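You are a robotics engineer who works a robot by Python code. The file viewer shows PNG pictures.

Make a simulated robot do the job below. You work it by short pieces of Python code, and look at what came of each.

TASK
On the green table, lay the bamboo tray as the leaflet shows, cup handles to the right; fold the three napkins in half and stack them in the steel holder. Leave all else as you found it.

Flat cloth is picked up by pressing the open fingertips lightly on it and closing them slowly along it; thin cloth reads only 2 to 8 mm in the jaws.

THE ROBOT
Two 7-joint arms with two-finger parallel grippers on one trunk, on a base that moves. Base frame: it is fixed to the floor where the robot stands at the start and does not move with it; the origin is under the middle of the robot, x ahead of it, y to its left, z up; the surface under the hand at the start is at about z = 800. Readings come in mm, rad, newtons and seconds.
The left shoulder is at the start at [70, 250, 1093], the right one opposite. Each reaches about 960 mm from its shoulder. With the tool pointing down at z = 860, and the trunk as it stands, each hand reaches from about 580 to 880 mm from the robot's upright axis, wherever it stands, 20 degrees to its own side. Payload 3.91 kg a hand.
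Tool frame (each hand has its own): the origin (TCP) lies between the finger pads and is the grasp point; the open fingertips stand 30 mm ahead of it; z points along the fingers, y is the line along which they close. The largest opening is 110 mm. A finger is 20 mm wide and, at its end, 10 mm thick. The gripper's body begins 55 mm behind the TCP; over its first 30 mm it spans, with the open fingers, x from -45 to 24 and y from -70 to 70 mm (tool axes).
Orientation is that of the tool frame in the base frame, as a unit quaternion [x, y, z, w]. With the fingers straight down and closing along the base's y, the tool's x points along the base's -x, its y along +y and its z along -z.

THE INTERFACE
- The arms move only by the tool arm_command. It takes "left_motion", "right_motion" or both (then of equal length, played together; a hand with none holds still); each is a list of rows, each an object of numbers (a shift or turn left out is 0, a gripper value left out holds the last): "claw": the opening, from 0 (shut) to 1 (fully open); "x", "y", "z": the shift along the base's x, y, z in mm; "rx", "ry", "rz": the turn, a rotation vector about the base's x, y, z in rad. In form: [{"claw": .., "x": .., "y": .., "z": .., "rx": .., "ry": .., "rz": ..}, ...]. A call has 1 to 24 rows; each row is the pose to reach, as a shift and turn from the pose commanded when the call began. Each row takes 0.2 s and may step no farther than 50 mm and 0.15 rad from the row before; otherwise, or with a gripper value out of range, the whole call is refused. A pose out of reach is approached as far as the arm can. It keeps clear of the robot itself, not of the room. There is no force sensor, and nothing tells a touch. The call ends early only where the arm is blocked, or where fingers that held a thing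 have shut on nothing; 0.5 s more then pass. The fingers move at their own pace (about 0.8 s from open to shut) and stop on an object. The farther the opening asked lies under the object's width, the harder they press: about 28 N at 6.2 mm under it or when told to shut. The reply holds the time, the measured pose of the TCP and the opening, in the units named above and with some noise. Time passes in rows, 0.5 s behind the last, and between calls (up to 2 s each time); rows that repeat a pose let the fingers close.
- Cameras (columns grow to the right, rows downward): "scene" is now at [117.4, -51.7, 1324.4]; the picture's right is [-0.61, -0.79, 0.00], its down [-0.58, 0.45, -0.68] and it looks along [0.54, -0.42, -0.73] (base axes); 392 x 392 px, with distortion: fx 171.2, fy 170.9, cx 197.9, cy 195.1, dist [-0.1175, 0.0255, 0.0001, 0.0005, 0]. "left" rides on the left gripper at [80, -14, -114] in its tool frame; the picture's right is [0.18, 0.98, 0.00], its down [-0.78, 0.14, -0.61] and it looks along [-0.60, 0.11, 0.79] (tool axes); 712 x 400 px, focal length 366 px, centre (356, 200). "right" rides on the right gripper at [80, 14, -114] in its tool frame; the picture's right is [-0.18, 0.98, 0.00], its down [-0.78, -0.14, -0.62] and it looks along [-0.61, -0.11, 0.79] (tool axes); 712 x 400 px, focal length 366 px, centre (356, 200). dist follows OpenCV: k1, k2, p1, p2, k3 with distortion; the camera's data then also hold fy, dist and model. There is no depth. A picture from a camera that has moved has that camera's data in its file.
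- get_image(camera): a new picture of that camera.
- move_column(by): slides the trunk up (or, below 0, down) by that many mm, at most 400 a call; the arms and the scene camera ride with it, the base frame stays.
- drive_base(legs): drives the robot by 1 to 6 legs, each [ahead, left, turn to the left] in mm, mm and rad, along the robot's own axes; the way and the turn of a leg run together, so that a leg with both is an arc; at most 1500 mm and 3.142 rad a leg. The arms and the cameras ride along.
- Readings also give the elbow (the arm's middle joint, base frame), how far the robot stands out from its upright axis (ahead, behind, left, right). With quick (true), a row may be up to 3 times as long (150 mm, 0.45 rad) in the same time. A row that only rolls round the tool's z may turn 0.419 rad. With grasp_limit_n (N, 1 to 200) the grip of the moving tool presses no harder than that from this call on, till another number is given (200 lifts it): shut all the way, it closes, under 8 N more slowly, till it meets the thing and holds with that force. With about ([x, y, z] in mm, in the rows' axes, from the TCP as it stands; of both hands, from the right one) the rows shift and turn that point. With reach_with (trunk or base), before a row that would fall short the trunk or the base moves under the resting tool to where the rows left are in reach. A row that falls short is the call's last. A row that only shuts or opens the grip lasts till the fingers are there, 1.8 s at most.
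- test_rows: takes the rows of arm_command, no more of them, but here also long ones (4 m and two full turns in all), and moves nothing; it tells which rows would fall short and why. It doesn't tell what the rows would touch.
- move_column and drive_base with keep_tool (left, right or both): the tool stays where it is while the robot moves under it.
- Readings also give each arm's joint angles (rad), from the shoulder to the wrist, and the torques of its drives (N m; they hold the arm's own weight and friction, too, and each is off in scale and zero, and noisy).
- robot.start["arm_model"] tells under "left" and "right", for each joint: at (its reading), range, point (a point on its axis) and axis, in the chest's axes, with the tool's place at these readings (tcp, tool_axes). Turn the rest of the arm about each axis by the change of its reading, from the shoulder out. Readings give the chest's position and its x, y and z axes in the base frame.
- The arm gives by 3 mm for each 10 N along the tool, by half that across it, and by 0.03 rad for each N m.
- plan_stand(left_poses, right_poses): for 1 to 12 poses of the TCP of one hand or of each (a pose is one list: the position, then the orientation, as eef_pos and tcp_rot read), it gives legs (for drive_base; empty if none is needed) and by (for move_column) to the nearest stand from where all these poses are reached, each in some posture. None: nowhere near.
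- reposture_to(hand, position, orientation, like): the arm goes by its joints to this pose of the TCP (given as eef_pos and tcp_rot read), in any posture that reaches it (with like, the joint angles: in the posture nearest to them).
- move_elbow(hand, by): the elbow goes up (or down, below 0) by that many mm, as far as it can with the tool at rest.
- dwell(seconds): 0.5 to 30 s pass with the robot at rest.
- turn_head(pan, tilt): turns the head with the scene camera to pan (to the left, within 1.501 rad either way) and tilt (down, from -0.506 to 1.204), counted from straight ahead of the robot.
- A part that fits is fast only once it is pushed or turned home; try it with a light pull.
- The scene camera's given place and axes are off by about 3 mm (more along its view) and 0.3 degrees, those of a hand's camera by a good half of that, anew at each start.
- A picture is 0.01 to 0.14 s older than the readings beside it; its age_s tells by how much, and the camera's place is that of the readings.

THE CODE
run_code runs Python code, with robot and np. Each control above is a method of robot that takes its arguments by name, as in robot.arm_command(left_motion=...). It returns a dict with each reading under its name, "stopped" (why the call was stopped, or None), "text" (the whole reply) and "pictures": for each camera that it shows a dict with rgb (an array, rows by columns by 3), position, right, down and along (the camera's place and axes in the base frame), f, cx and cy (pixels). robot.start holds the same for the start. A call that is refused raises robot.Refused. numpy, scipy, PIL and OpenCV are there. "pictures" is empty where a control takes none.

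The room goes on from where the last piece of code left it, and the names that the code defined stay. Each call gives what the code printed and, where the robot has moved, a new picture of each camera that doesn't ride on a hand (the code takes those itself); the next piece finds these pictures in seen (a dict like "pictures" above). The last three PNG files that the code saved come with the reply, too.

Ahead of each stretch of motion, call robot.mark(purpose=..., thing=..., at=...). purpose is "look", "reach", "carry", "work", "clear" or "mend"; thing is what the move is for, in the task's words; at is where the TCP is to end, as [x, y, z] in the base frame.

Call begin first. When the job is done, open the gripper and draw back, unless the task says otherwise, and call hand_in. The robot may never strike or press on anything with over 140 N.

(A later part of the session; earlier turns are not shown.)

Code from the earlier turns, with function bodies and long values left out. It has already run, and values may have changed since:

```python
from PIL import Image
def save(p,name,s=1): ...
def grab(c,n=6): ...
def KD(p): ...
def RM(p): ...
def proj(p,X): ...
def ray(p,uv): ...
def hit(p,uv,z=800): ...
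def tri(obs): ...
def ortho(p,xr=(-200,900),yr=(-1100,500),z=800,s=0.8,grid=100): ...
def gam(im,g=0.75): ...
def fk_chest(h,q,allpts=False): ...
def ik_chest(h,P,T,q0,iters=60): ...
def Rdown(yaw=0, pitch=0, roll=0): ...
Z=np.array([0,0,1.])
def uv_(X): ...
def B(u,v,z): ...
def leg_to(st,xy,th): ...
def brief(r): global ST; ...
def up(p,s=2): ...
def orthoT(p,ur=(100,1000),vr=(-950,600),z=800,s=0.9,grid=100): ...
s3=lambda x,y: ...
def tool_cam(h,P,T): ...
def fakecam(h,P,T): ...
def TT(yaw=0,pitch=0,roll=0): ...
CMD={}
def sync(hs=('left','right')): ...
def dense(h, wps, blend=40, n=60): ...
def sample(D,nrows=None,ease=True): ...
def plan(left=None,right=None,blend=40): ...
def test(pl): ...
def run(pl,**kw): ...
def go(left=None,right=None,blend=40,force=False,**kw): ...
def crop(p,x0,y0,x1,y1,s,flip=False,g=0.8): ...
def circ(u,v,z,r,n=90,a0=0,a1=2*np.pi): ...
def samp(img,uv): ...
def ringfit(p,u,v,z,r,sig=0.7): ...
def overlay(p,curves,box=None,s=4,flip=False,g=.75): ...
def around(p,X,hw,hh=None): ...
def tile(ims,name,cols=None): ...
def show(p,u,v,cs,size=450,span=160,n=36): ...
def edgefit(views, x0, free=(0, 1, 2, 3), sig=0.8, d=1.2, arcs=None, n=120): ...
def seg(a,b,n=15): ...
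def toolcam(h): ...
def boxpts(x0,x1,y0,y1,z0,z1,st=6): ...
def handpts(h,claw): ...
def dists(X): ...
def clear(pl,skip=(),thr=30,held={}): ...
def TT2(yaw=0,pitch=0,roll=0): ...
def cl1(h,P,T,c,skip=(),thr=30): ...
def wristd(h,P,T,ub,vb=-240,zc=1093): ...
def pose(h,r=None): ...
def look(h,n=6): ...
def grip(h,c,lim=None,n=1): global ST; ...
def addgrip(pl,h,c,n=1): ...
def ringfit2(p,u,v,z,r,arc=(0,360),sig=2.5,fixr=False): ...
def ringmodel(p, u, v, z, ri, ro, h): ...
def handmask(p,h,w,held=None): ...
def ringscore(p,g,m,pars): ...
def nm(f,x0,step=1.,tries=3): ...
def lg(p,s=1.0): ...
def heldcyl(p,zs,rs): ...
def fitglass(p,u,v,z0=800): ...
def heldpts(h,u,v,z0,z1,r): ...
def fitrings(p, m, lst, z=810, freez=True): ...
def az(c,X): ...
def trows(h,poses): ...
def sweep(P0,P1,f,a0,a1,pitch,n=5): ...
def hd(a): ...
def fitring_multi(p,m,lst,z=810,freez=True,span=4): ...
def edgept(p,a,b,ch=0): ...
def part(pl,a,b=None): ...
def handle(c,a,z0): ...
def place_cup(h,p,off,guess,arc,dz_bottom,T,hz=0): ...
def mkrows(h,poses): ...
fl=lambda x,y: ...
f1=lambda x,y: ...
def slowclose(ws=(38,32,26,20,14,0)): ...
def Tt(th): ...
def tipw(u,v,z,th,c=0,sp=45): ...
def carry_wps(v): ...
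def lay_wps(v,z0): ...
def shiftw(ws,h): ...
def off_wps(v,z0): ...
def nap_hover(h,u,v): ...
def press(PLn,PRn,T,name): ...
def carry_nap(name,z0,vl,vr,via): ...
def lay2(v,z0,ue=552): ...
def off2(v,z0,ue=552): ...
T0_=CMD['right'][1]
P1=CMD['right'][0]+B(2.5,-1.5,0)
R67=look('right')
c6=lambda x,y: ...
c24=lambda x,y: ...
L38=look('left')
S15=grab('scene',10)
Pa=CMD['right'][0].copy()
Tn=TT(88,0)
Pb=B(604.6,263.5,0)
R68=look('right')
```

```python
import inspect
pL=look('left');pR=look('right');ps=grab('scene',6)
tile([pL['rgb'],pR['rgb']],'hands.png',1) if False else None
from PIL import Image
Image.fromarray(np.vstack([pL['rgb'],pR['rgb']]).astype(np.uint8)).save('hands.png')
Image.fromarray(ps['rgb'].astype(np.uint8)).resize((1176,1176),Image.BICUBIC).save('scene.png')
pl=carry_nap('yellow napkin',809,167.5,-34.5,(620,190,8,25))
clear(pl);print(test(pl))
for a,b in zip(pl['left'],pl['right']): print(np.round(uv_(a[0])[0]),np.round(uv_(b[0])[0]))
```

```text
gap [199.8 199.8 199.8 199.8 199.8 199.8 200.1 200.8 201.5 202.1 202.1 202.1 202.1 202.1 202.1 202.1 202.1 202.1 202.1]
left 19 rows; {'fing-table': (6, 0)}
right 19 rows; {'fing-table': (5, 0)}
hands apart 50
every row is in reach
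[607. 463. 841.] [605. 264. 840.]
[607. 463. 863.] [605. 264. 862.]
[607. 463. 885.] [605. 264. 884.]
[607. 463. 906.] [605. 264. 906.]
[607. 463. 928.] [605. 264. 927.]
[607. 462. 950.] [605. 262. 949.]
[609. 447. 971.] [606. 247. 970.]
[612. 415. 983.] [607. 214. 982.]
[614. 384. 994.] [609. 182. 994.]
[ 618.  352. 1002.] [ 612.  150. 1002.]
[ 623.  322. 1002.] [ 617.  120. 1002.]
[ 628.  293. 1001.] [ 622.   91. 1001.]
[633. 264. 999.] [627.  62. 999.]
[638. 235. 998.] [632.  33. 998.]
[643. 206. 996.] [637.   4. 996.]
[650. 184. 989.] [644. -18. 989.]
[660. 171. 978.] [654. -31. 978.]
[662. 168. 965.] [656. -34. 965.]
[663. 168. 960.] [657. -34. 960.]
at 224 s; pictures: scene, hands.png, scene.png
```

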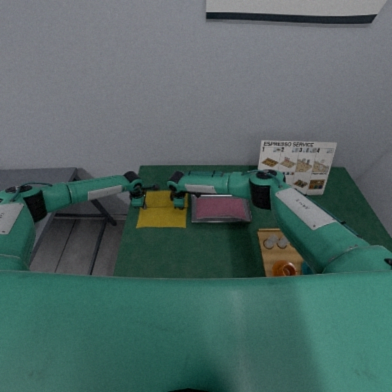

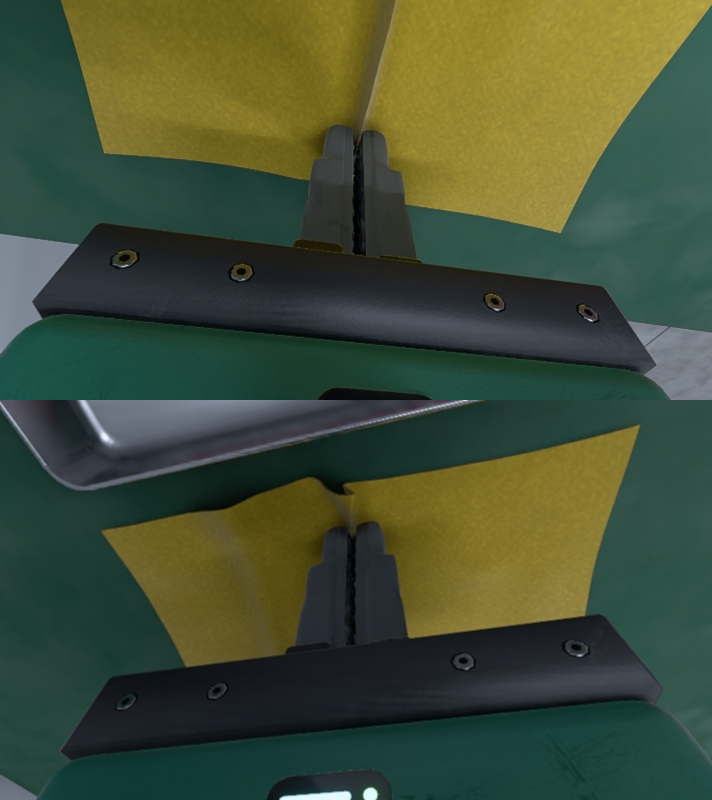

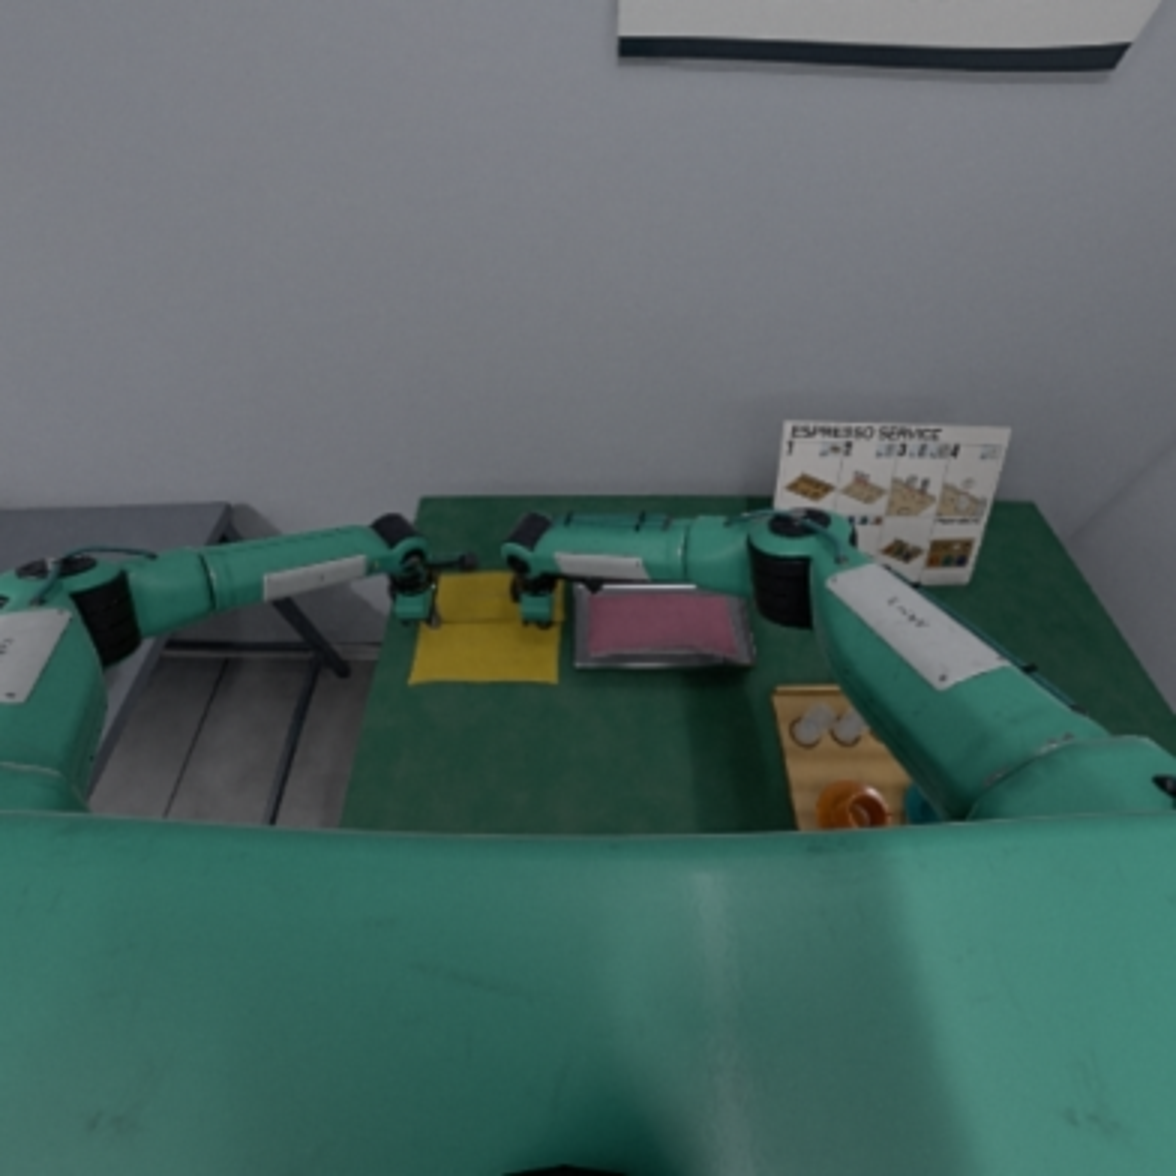

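```python
def carry_nap2(z0,vl,vr,via,ue):
    P0={h:CMD[h][0].copy() for h in('left','right')};T0={h:CMD[h][1].copy() for h in P0}
    VV=dict(left=vl,right=vr);w={}
    for h in P0:
        w[h]=[(P0[h]+135*Z,T0[h],0,22)]+shiftw([tipw(via[0],VV[h]+via[1],974,via[2],0,35),tipw(652,VV[h]+via[3],968,22,0,30),tipw(ue-1,VV[h],948,26,0,20),tipw(ue,VV[h],z0+123.5,26,0,12)],h)
    D={h:dense(h,w[h],25) for h in w}
    c=np.r_[0,np.cumsum(np.maximum(np.diff(D['left'][3]),np.diff(D['right'][3])))];n=int(np.ceil(c[-1]+1))
    pl={h:sample(D[h][:3]+(c,),n) for h in D}
    print('gap',np.round([np.linalg.norm(a[0]-b[0]) for a,b in zip(pl['left'],pl['right'])],1))
    return pl
pl=carry_nap2(811,167.5,-34.5,(620,190,8,25),670)
clear(pl);t=test(pl);print(t)
if 'every row' in t:
    robot.mark(purpose='carry',thing='yellow napkin',at=[float(x) for x in pl['right'][-1][0]])
    r=run(pl)
    pL=look('left');pR=look('right');ps=grab('scene',6)
    Image.fromarray(np.vstack([pL['rgb'],pR['rgb']]).astype(np.uint8)).save('hands.png')
    Image.fromarray(ps['rgb'].astype(np.uint8)[140:260,150:290]).resize((1120,960),Image.BICUBIC).save('scene.png')
```

```text
gap [199.8 199.8 199.8 199.8 199.8 199.8 200.  200.8 201.5 202.1 202.1 202.1 202.1 202.1 202.1 202.1 202.1 202.1 202.1]
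left 19 rows; {'fing-table': (6, 0)}
right 19 rows; {'fing-table': (5, 0)}
hands apart 50
every row is in reach
t 228.4 stopped None base [64.6, 173.3, -0.33] chest z 1359.3
  left uvz [657.8 165.4 961.5] w 2.2 q [1.258, 0.222, -1.731, 1.44, -2.318, 1.215, -0.138] elb [ 451.7  502.4 1235.9]
  right uvz [652.  -37.7 959.6] w 2.0 q [1.37, 0.724, -1.897, 1.696, 0.86, -0.953, -0.278] elb [ 378.4 -316.3 1291.1]
  err left [-0.1 -2.1  0. ] 0.005 rows 19
  err right [ 0.1 -3.2 -1.9] 0.006 rows 19
at 229 s; pictures: scene, hands.png, scene.png
```

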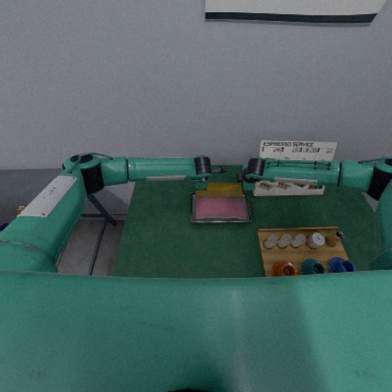

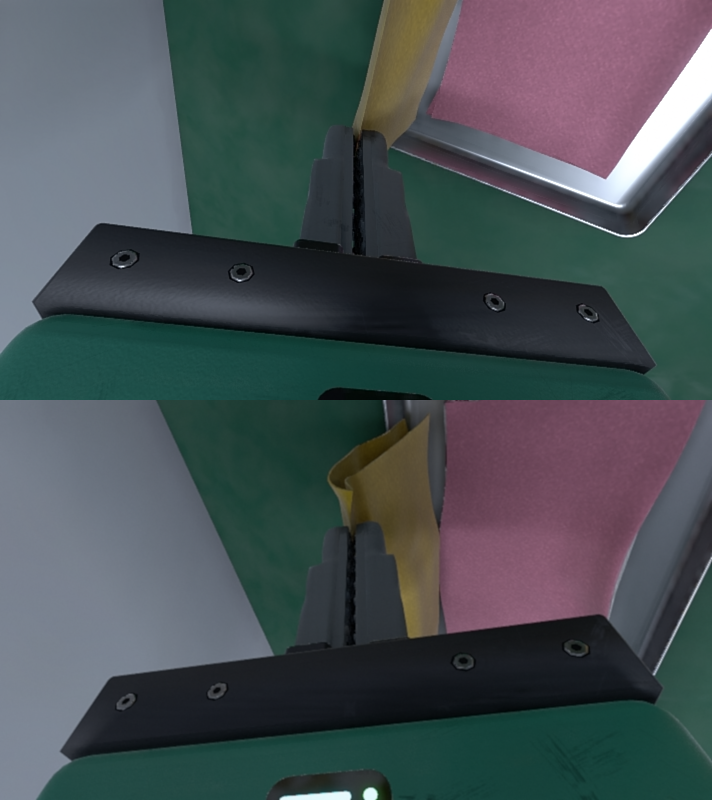

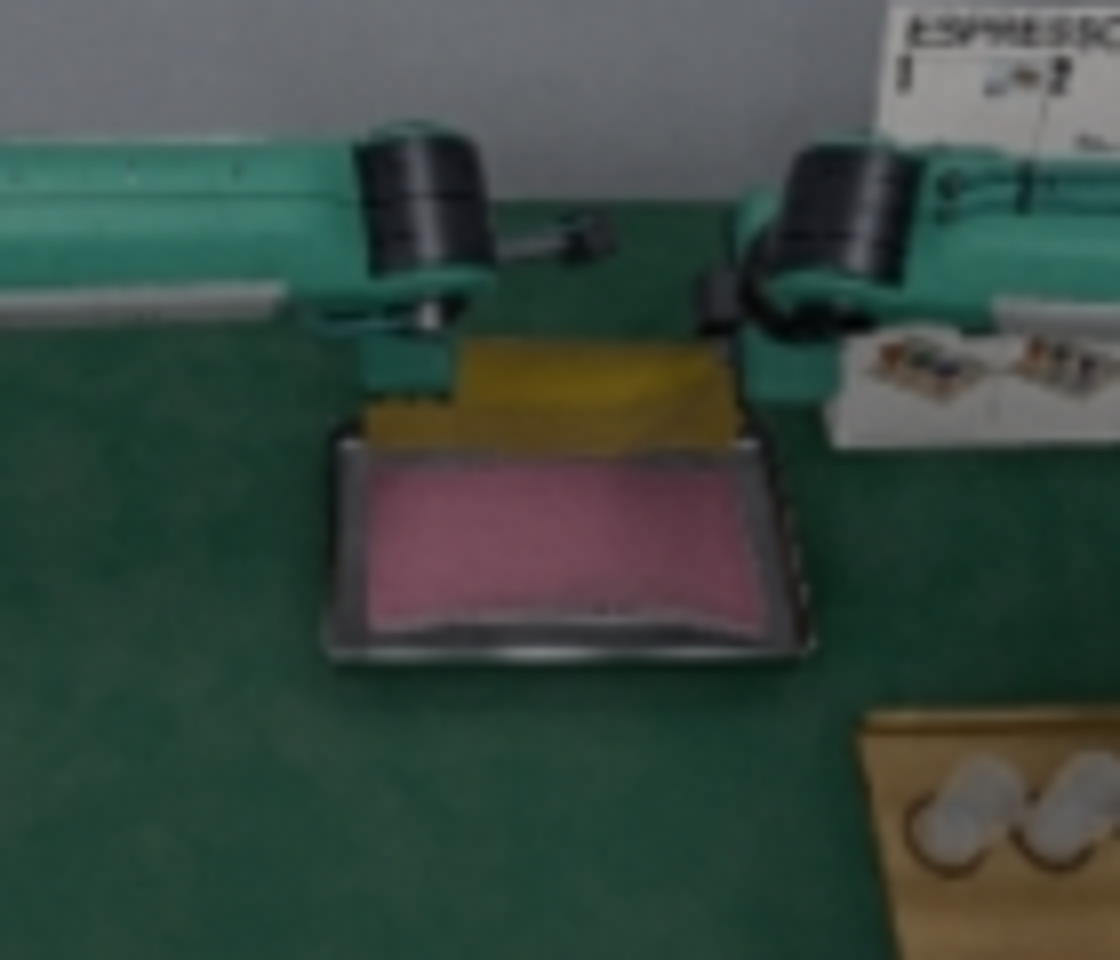

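```python
pL=look('left',8);pR=look('right',8)
a=Image.fromarray(pL['rgb'].astype(np.uint8)[0:260,300:712]).resize((1236,780),Image.BICUBIC);a.save('L.png')
b=Image.fromarray(pR['rgb'].astype(np.uint8)[0:260,300:712]).resize((1236,780),Image.BICUBIC);b.save('R.png')
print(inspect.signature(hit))
for nm,p,pts,z in [('L pink corners',pL,[(432,119),(606,178)],808),('L yellow corner',pL,[(419,116)],814),('R yellow corners',pR,[(430,16),(405,20)],814),('R pink far edge',pR,[(446,2),(441,130),(440,230)],808)]:
    for q in pts:
        try: print(nm,q,np.round(uv_(hit(p,q[0],q[1],z))[0],1))
        except Exception as e: print(e)
print({h:(np.round(uv_(CMD[h][0])[0],1),CMD[h][2]) for h in CMD})
```

```text
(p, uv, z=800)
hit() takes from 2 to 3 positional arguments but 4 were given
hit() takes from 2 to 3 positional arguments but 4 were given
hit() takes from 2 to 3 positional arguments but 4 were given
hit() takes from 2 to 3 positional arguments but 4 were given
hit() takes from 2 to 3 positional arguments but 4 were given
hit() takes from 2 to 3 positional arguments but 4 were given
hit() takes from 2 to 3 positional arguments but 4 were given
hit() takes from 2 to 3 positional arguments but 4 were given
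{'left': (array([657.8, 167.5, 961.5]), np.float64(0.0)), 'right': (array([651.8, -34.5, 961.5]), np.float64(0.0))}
at 229 s; pictures: L.png, R.png
```

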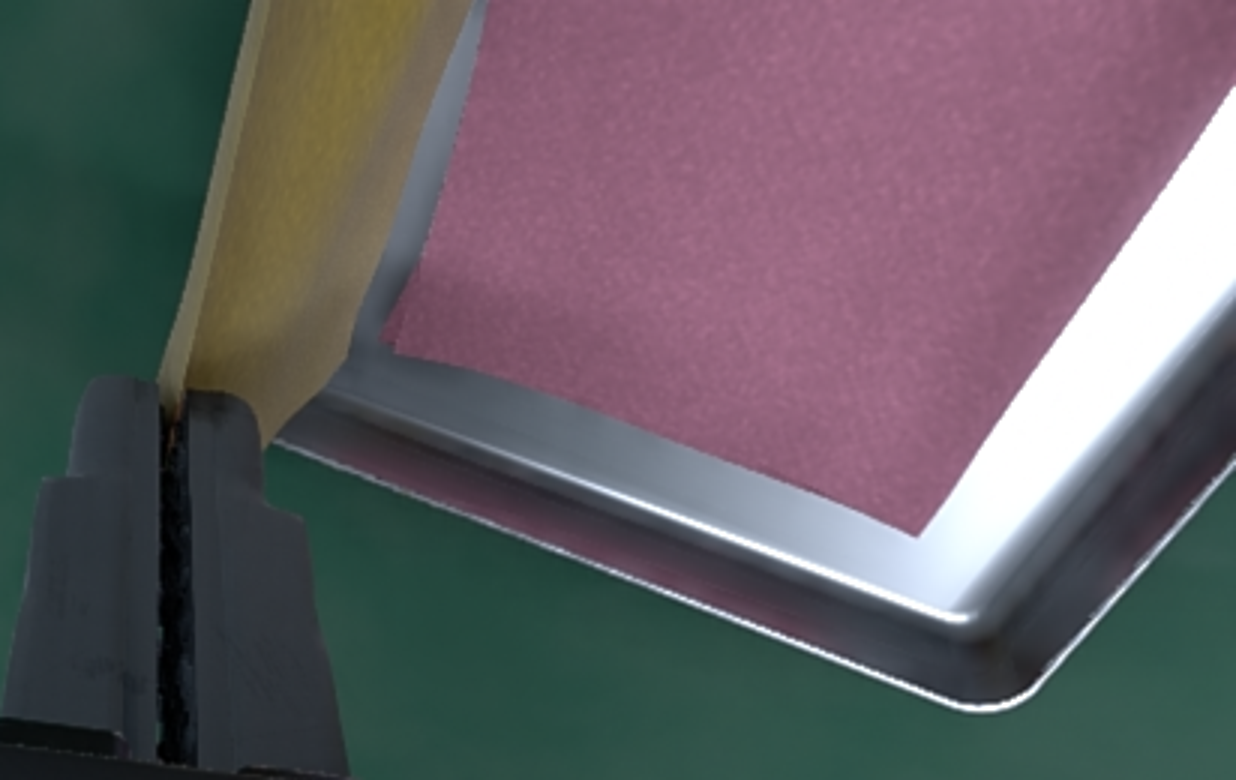

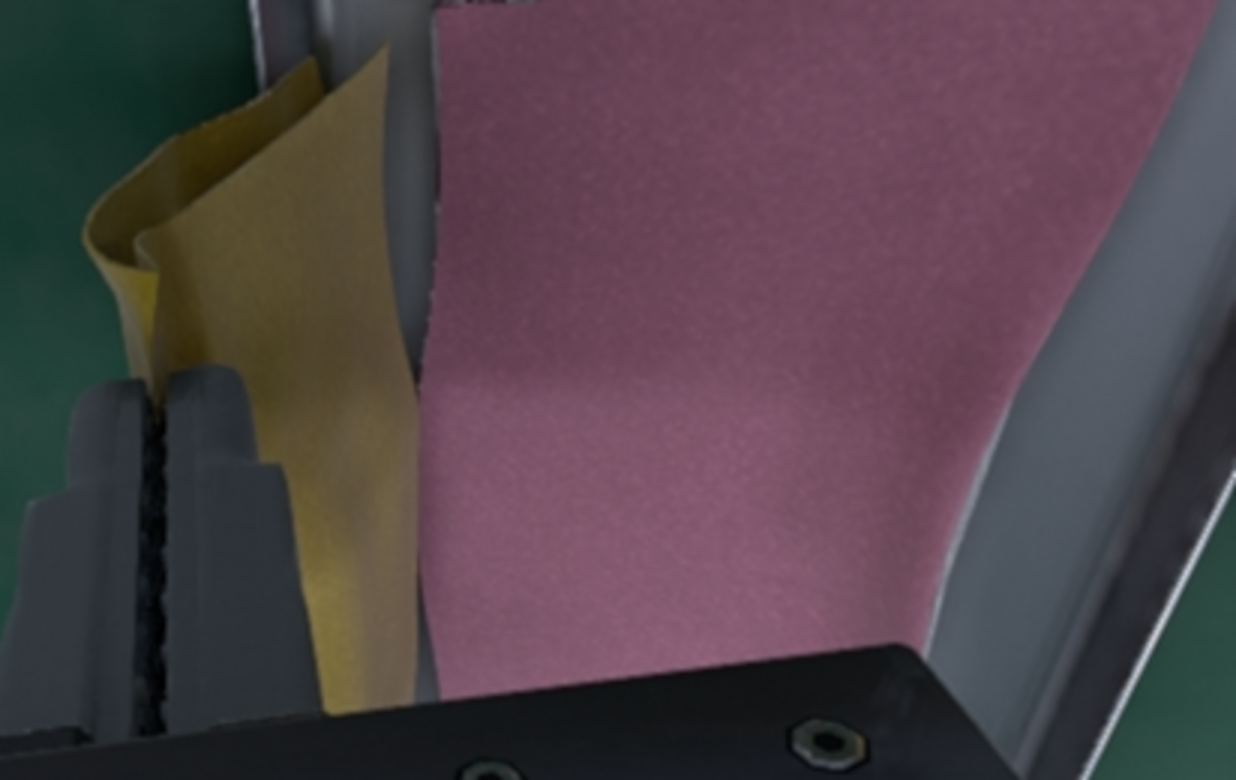

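```python
def H(p,q,z): return np.round(uv_(hit(p,q,z))[0],1)
for nm,p,pts,zs in [('L pink corners',pL,[(432,117),(606,178)],[806]),('L yellow corner',pL,[(415.7,119)],[810,820,830]),('R yellow corners',pR,[(429.5,14),(404.5,19)],[810,820,830]),('R pink far edge',pR,[(445.5,3),(440,130),(446,230)],[806]),('R yellow edge',pR,[(439,130),(438,230)],[810,820]),('L yellow edge',pL,[(456,2)],[810,820]),('L pink edge',pL,[(462,2)],[806,812])]:
    for q in pts:
        print(nm,q,[H(p,q,z) for z in zs])
```

```text
L pink corners (432, 117) [array([661.8, 193.9, 806. ])]
L pink corners (606, 178) [array([538.4, 192.3, 806. ])]
L yellow corner (415.7, 119) [array([672.4, 198.1, 810. ]), array([670.5, 193.8, 820. ]), array([668.5, 189.5, 830. ])]
R yellow corners (429.5, 14) [array([666.3, -60.3, 810. ]), array([663.2, -62.7, 820. ]), array([660., -65., 830.])]
R yellow corners (404.5, 19) [array([683.3, -58.6, 810. ]), array([679.4, -61. , 820. ]), array([675.5, -63.5, 830. ])]
R pink far edge (445.5, 3) [array([657.1, -64.8, 806. ])]
R pink far edge (440, 130) [array([664.5,  24.3, 806. ])]
R pink far edge (446, 230) [array([663.3, 131.6, 806. ])]
R yellow edge (439, 130) [array([664.,  22., 810.]), array([660.9,  16.3, 820. ])]
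R yellow edge (438, 230) [array([669.9, 129.5, 810. ]), array([666.5, 119.3, 820. ])]
L yellow edge (456, 2) [array([669.9, 117.3, 810. ]), array([668.1, 116. , 820. ])]
L pink edge (462, 2) [array([667.1, 116.9, 806. ]), array([666. , 116.2, 812. ])]
at 229 s; pictures: none, as the robot has not moved
```

```python
sync()
VV=dict(left=163.5,right=-39.5)
def lay3(v,z0,ue=552): return [tipw(672,v,z0+118,26,0,6),tipw(659,v,z0+104,26,0,10),tipw(602,v,z0+45,28,0,13),tipw(571,v,z0+17,28,0,11),tipw(ue+6,v,z0+10,28,0,8),tipw(ue,v,z0+9.5,28,0,6)]
pl=plan(**{h:shiftw(lay3(VV[h],809),h) for h in VV},blend=10)
clear(pl);t=test(pl);print(t)
print('gap',np.round([np.linalg.norm(a[0]-b[0]) for a,b in zip(pl['left'],pl['right'])],1))
if 'every row' in t:
    robot.mark(purpose='carry',thing='yellow napkin',at=[float(x) for x in pl['right'][-1][0]])
    r=run(pl)
    pL=look('left');pR=look('right');ps=grab('scene',6)
    Image.fromarray(np.vstack([pL['rgb'],pR['rgb']]).astype(np.uint8)).save('hands.png')
    Image.fromarray(ps['rgb'].astype(np.uint8)[140:260,150:290]).resize((1120,960),Image.BICUBIC).save('scene.png')
```

```text
left 18 rows; {'fing-table': (14, 17), 'fing-hfloor': (11, 17), 'fing-hnear': (14, 17)}
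right 18 rows; {'fing-table': (14, 17), 'fing-hfloor': (11, 17), 'fing-hnear': (9, 17)}
hands apart 53
every row is in reach
gap [203.3 203.2 203.2 203.2 203.2 203.2 203.2 203.1 203.1 203.1 203.1 203.1 203.1 203.1 203.1 203.1 203.1 203.1]
t 233.5 stopped None base [64.6, 173.3, -0.33] chest z 1358.9
  left uvz [538.4 164.3 845.4] w 2.2 q [1.058, 0.225, -1.88, 1.574, -2.642, 1.225, 0.159] elb [ 417.   505.5 1160. ]
  right uvz [533.2 -38.3 845.3] w 2.0 q [1.11, 0.77, -1.96, 1.826, 0.401, -0.958, 0.047] elb [ 338.7 -330.  1219.1]
  err left [-0.6  0.8  0.4] 0.003 rows 18
  err right [0.3 1.2 0.3] 0.004 rows 18
at 234 s; pictures: scene, hands.png, scene.png
```

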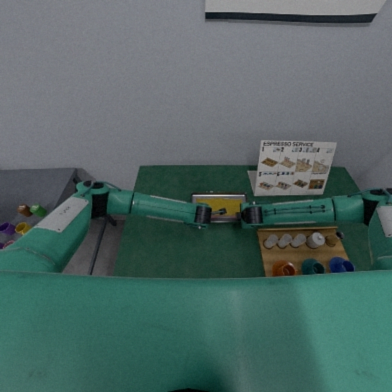

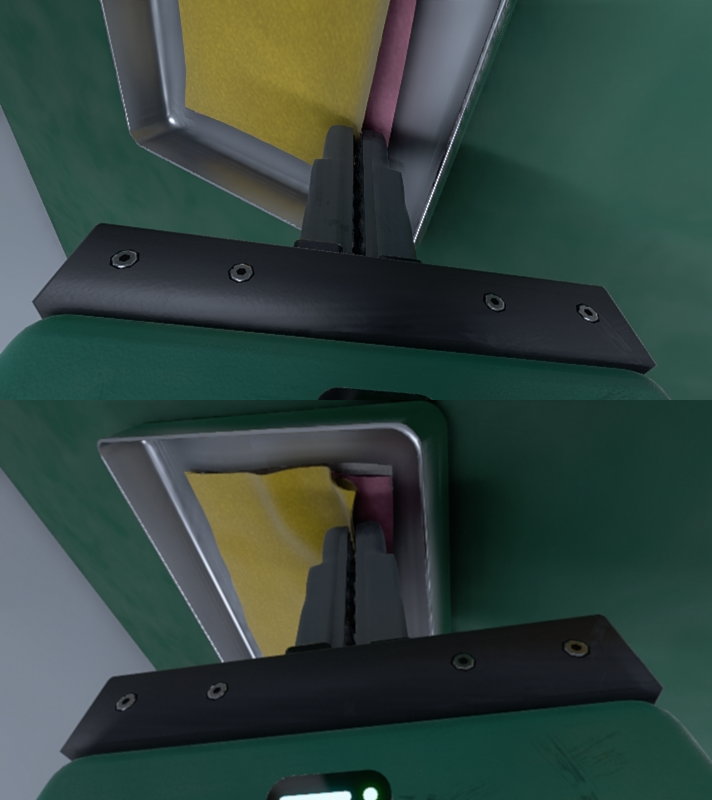

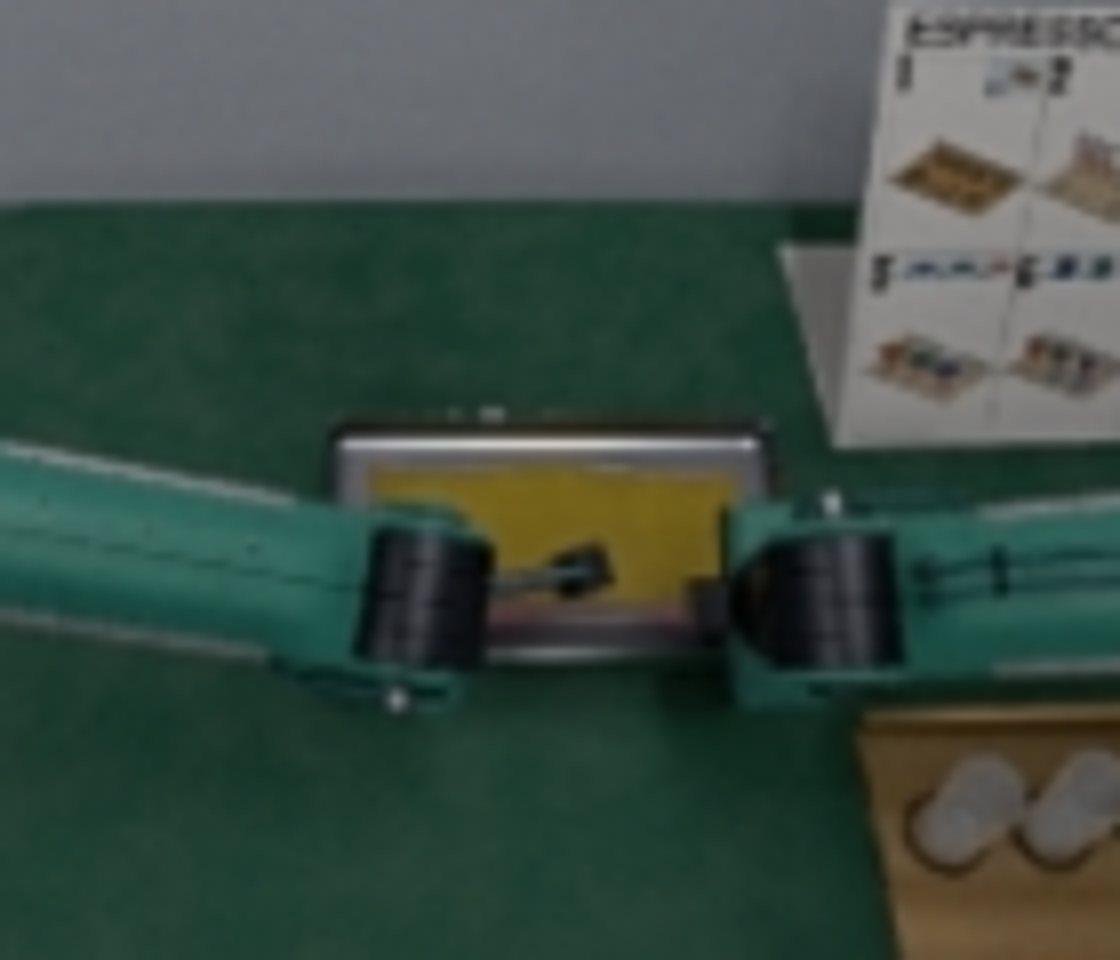

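```python
w={h:[(CMD[h][0]+1*Z,CMD[h][1],.13,10)] for h in VV}
pl0=plan(**w,blend=5)
print({h:len(p) for h,p in pl0.items()},[np.round(x[2],2) for x in pl0['left']])
endp=shiftw(off2(VV['right'],809),'right')[-1][0]
robot.mark(purpose='clear',thing='yellow napkin',at=[float(x) for x in endp])
r=run(pl0)
pL=look('left',3);pR=look('right',3)
Image.fromarray(np.vstack([pL['rgb'],pR['rgb']]).astype(np.uint8)).save('hands.png')
```

```text
{'left': 2, 'right': 2} [np.float64(0.06), np.float64(0.13)]
t 234.6 stopped None base [64.6, 173.3, -0.33] chest z 1358.9
  left uvz [539.5 164.9 846.4] w 14.4 q [1.059, 0.227, -1.878, 1.574, -2.637, 1.225, 0.154] elb [ 417.8  505.7 1161.1]
  right uvz [533.2 -37.9 846.7] w 13.9 q [1.114, 0.77, -1.96, 1.829, 0.408, -0.962, 0.042] elb [ 338.9 -331.  1219.9]
  err left [0.6 1.4 0.4] 0.002 rows 2
  err right [0.3 1.6 0.7] 0.004 rows 2
at 235 s; pictures: scene, hands.png
```

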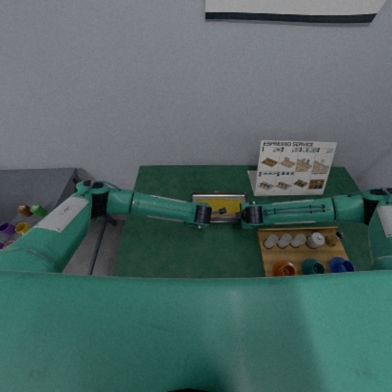

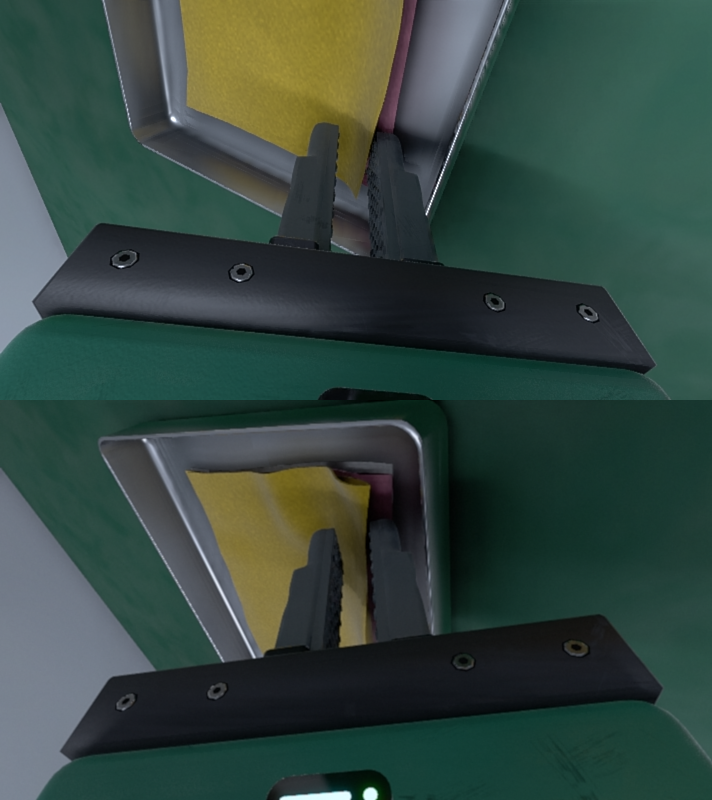

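```python
print({h:(np.round(uv_(CMD[h][0])[0],1),CMD[h][2]) for h in CMD})
pl=plan(**{h:shiftw(off2(VV[h],809),h) for h in VV},blend=10)
clear(pl);t=test(pl);print(t)
if 'every row' in t:
    robot.mark(purpose='clear',thing='yellow napkin',at=[float(x) for x in pl['right'][-1][0]])
    r=run(pl)
    pL=look('left');pR=look('right');ps=grab('scene',6)
    Image.fromarray(pL['rgb'].astype(np.uint8)).resize((1424,800),Image.BICUBIC).save('L.png')
    Image.fromarray(pR['rgb'].astype(np.uint8)).resize((1424,800),Image.BICUBIC).save('R.png')
    Image.fromarray(ps['rgb'].astype(np.uint8)[140:260,150:290]).resize((1120,960),Image.BICUBIC).save('scene.png')
```

```text
{'left': (array([538.9, 163.5, 846. ]), np.float64(0.13)), 'right': (array([532.9, -39.5, 846. ]), np.float64(0.13))}
left 6 rows; {'fing-table': (13, 0), 'fing-hfloor': (11, 0), 'fing-hnear': (8, 0)}
right 6 rows; {'fing-table': (13, 0), 'fing-hfloor': (11, 0), 'fing-hnear': (3, 0)}
hands apart 53
every row is in reach
t 236.4 stopped None base [64.6, 173.3, -0.33] chest z 1358.9
  left uvz [537.7 165.3 929.5] w 28.4 q [1.185, 0.265, -1.731, 1.634, -2.15, 1.33, -0.082] elb [ 438.3  520.1 1208.9]
  right uvz [532.4 -38.1 929.3] w 27.7 q [1.351, 0.794, -1.957, 1.887, 1.035, -1.056, -0.284] elb [ 358.3 -337.8 1286.8]
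  err left [-0.1  1.8  1. ] 0.002 rows 6
  err right [0.6 1.4 0.8] 0.003 rows 6
at 236 s; pictures: scene, L.png, R.png, scene.png
```

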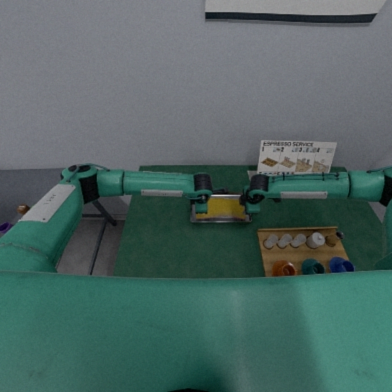

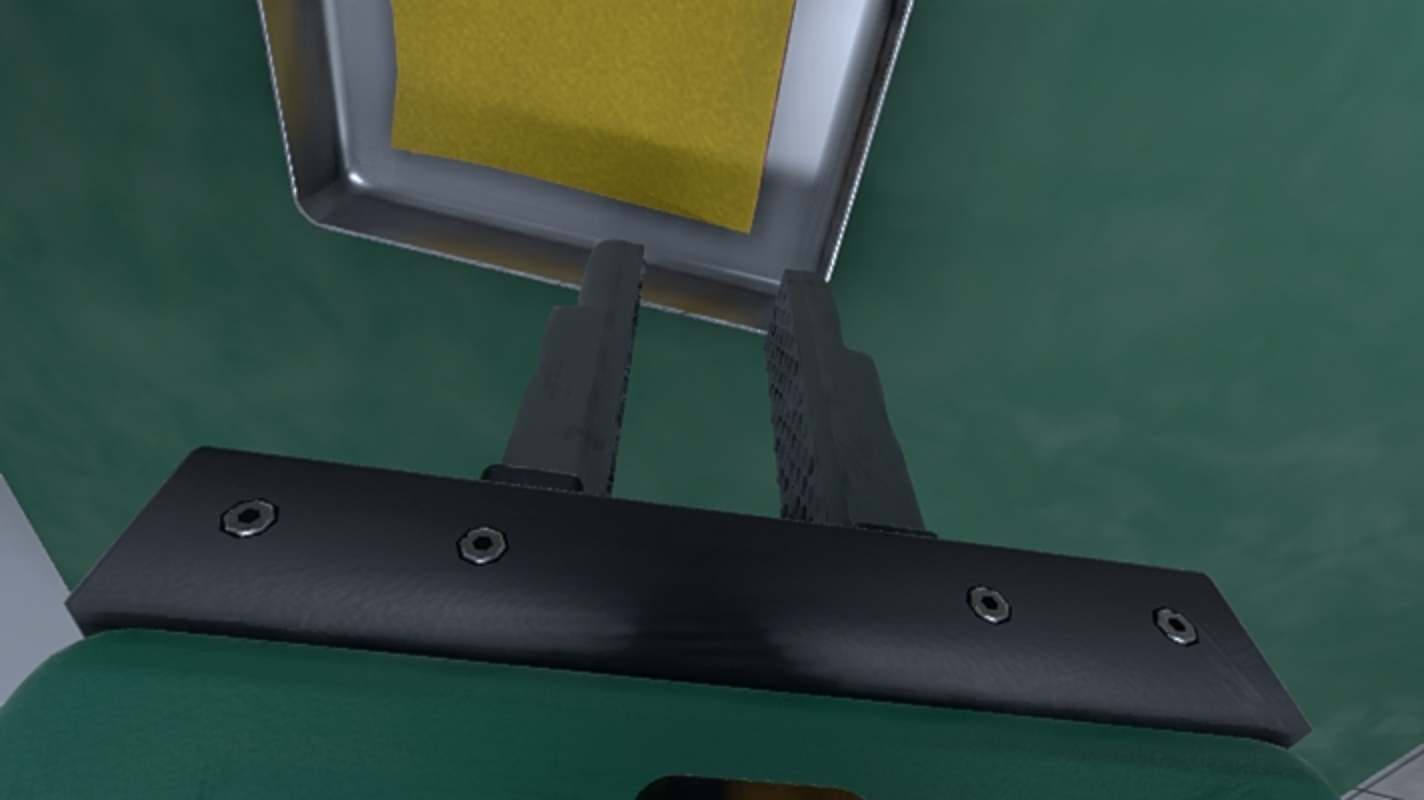

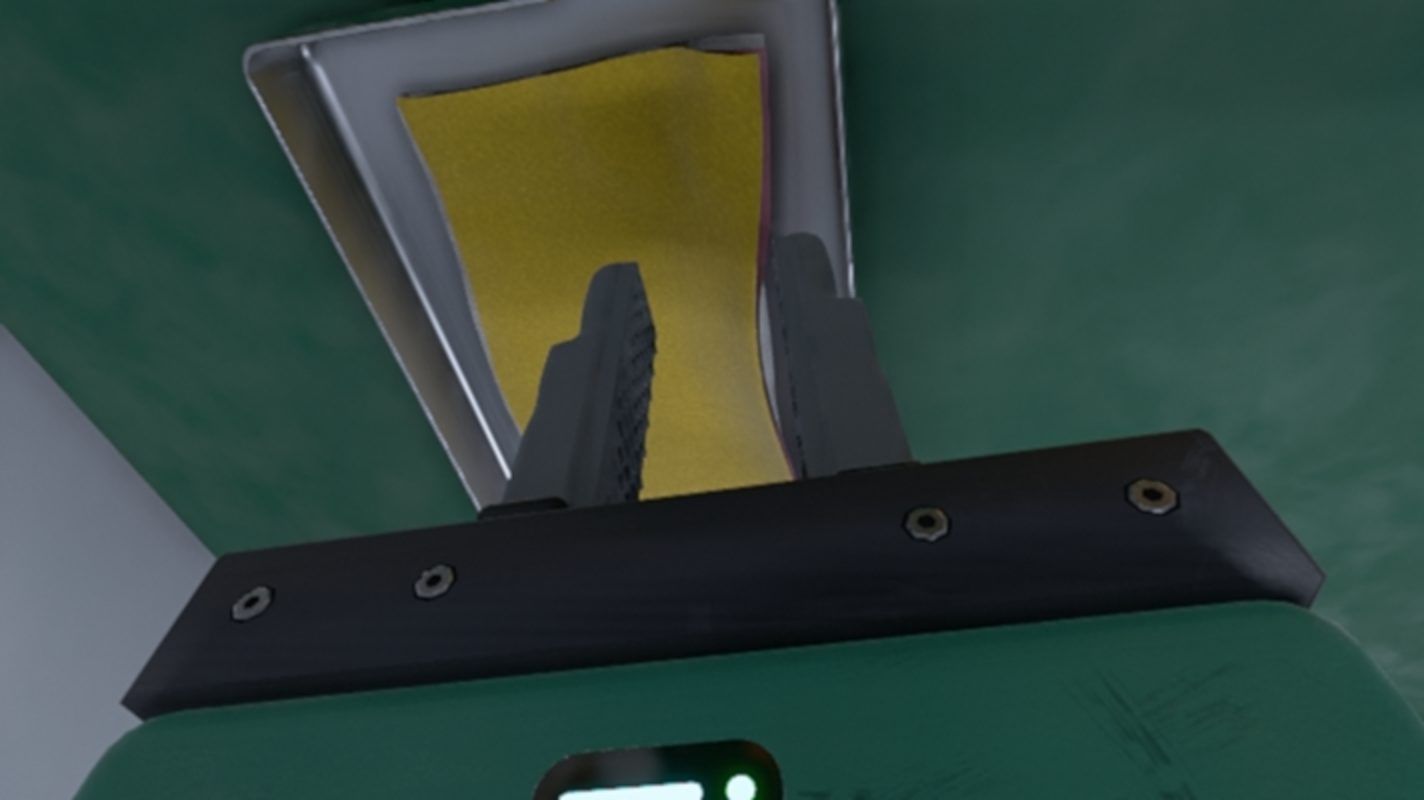

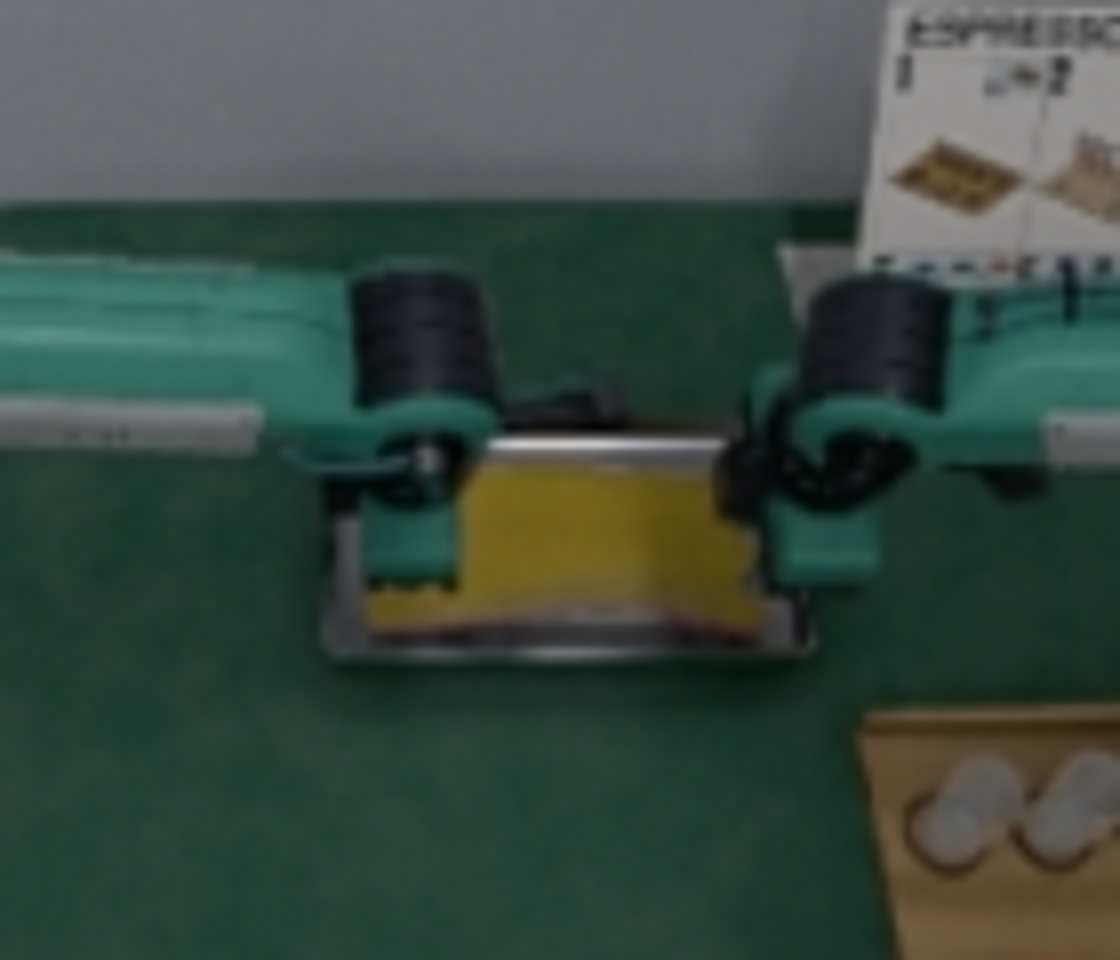

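```python
pL=look('left',8);pR=look('right',8);ps=grab('scene',12)
print('cams',np.round(uv_(pL['position'])[0]),np.round(uv_(pR['position'])[0]),np.round(uv_(ps['position'])[0]))
import cv2
def ymask(rgb):
    a=rgb.astype(np.float32);return ((a[...,0]-a[...,2])>28)&((a[...,1]-a[...,2])>22)
# fold edge of yellow in the right camera
mR=ymask(pR['rgb']);mL=ymask(pL['rgb'])
for y in range(30,236,15):
    xs=np.where(mR[y,340:400])[0]
    if len(xs):
        x=340+xs.max()+.5;print('R',y,x,[tuple(H(pR,(x,y),z)[:2]) for z in (808,818,828,838)])
a=ps['rgb'].astype(float);yy=(a[...,0]+a[...,1])/2-a[...,2]
for x in range(198,246,4):
    col=yy[205:224,x];thr=col[:4].mean()/2;k=np.where(col<thr)[0]
    if len(k) and k[0]>0:
        k=k[0];y=205+k-1+(col[k-1]-thr)/(col[k-1]-col[k]);print('S',x,round(y,1),[tuple(H(ps,(x,y),z)[:2]) for z in (808,818,828,838)])
Image.fromarray(np.clip(ps['rgb'][185:232,185:258].astype(float)*1.8,0,255).astype(np.uint8)).resize((1314,846),Image.BICUBIC).save('scene.png')
Image.fromarray(np.clip(pR['rgb'][0:260,160:460].astype(float)*1.4,0,255).astype(np.uint8)).resize((1200,1040),Image.BICUBIC).save('R.png')
```

```text
cams [ 532.   86. 1043.] [ 498. -119. 1038.] [ 134.  184. 1580.]
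R 30 378.5 [(np.float64(534.1), np.float64(-62.7)), (np.float64(532.5), np.float64(-65.2)), (np.float64(531.0), np.float64(-67.7)), (np.float64(529.4), np.float64(-70.1))]
R 45 379.5 [(np.float64(534.7), np.float64(-54.2)), (np.float64(533.1), np.float64(-57.0)), (np.float64(531.5), np.float64(-59.8)), (np.float64(529.9), np.float64(-62.7))]
R 60 380.5 [(np.float64(535.3), np.float64(-45.2)), (np.float64(533.7), np.float64(-48.4)), (np.float64(532.1), np.float64(-51.6)), (np.float64(530.4), np.float64(-54.8))]
R 75 380.5 [(np.float64(536.6), np.float64(-35.8)), (np.float64(534.9), np.float64(-39.4)), (np.float64(533.3), np.float64(-43.1)), (np.float64(531.6), np.float64(-46.7))]
R 90 380.5 [(np.float64(538.0), np.float64(-25.9)), (np.float64(536.2), np.float64(-30.0)), (np.float64(534.5), np.float64(-34.0)), (np.float64(532.7), np.float64(-38.1))]
R 105 379.5 [(np.float64(540.1), np.float64(-15.5)), (np.float64(538.3), np.float64(-20.0)), (np.float64(536.4), np.float64(-24.5)), (np.float64(534.6), np.float64(-29.0))]
R 120 378.5 [(np.float64(542.4), np.float64(-4.6)), (np.float64(540.4), np.float64(-9.5)), (np.float64(538.5), np.float64(-14.5)), (np.float64(536.5), np.float64(-19.5))]
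R 135 377.5 [(np.float64(544.7), np.float64(7.1)), (np.float64(542.7), np.float64(1.6)), (np.float64(540.6), np.float64(-3.9)), (np.float64(538.6), np.float64(-9.4))]
R 150 377.5 [(np.float64(546.5), np.float64(19.5)), (np.float64(544.4), np.float64(13.5)), (np.float64(542.3), np.float64(7.5)), (np.float64(540.1), np.float64(1.4))]
R 165 377.5 [(np.float64(548.4), np.float64(32.7)), (np.float64(546.2), np.float64(26.1)), (np.float64(544.0), np.float64(19.5)), (np.float64(541.8), np.float64(12.9))]
R 180 379.5 [(np.float64(548.8), np.float64(46.9)), (np.float64(546.6), np.float64(39.7)), (np.float64(544.4), np.float64(32.4)), (np.float64(542.2), np.float64(25.2))]
R 195 381.5 [(np.float64(549.3), np.float64(61.9)), (np.float64(547.0), np.float64(54.1)), (np.float64(544.8), np.float64(46.2)), (np.float64(542.5), np.float64(38.3))]
R 210 385.5 [(np.float64(548.1), np.float64(78.1)), (np.float64(545.9), np.float64(69.5)), (np.float64(543.7), np.float64(60.9)), (np.float64(541.5), np.float64(52.3))]
R 225 390.5 [(np.float64(545.9), np.float64(95.3)), (np.float64(543.8), np.float64(85.9)), (np.float64(541.7), np.float64(76.6)), (np.float64(539.6), np.float64(67.3))]
S 206 207.1 [(np.float64(606.0), np.float64(139.3)), (np.float64(599.9), np.float64(139.9)), (np.float64(593.8), np.float64(140.5)), (np.float64(587.7), np.float64(141.0))]
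S 210 216.0 [(np.float64(552.5), np.float64(120.6)), (np.float64(547.1), np.float64(121.4)), (np.float64(541.7), np.float64(122.3)), (np.float64(536.3), np.float64(123.1))]
S 214 215.4 [(np.float64(556.3), np.float64(100.0)), (np.float64(550.9), np.float64(101.0)), (np.float64(545.4), np.float64(102.1)), (np.float64(539.9), np.float64(103.2))]
S 218 214.5 [(np.float64(561.3), np.float64(79.1)), (np.float64(555.8), np.float64(80.4)), (np.float64(550.2), np.float64(81.8)), (np.float64(544.7), np.float64(83.2))]
S 222 214.0 [(np.float64(563.7), np.float64(58.3)), (np.float64(558.1), np.float64(59.9)), (np.float64(552.6), np.float64(61.5)), (np.float64(547.0), np.float64(63.1))]
S 226 214.1 [(np.float64(563.2), np.float64(37.6)), (np.float64(557.7), np.float64(39.5)), (np.float64(552.1), np.float64(41.4)), (np.float64(546.5), np.float64(43.3))]
S 230 214.1 [(np.float64(562.6), np.float64(16.9)), (np.float64(557.1), np.float64(19.1)), (np.float64(551.5), np.float64(21.2)), (np.float64(546.0), np.float64(23.4))]
S 234 214.9 [(np.float64(557.8), np.float64(-3.3)), (np.float64(552.3), np.float64(-0.9)), (np.float64(546.8), np.float64(1.5)), (np.float64(541.3), np.float64(4.0))]
S 238 216.4 [(np.float64(549.1), np.float64(-23.0)), (np.float64(543.8), np.float64(-20.3)), (np.float64(538.4), np.float64(-17.6)), (np.float64(533.0), np.float64(-14.9))]
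at 236 s; pictures: scene.png, R.png
```

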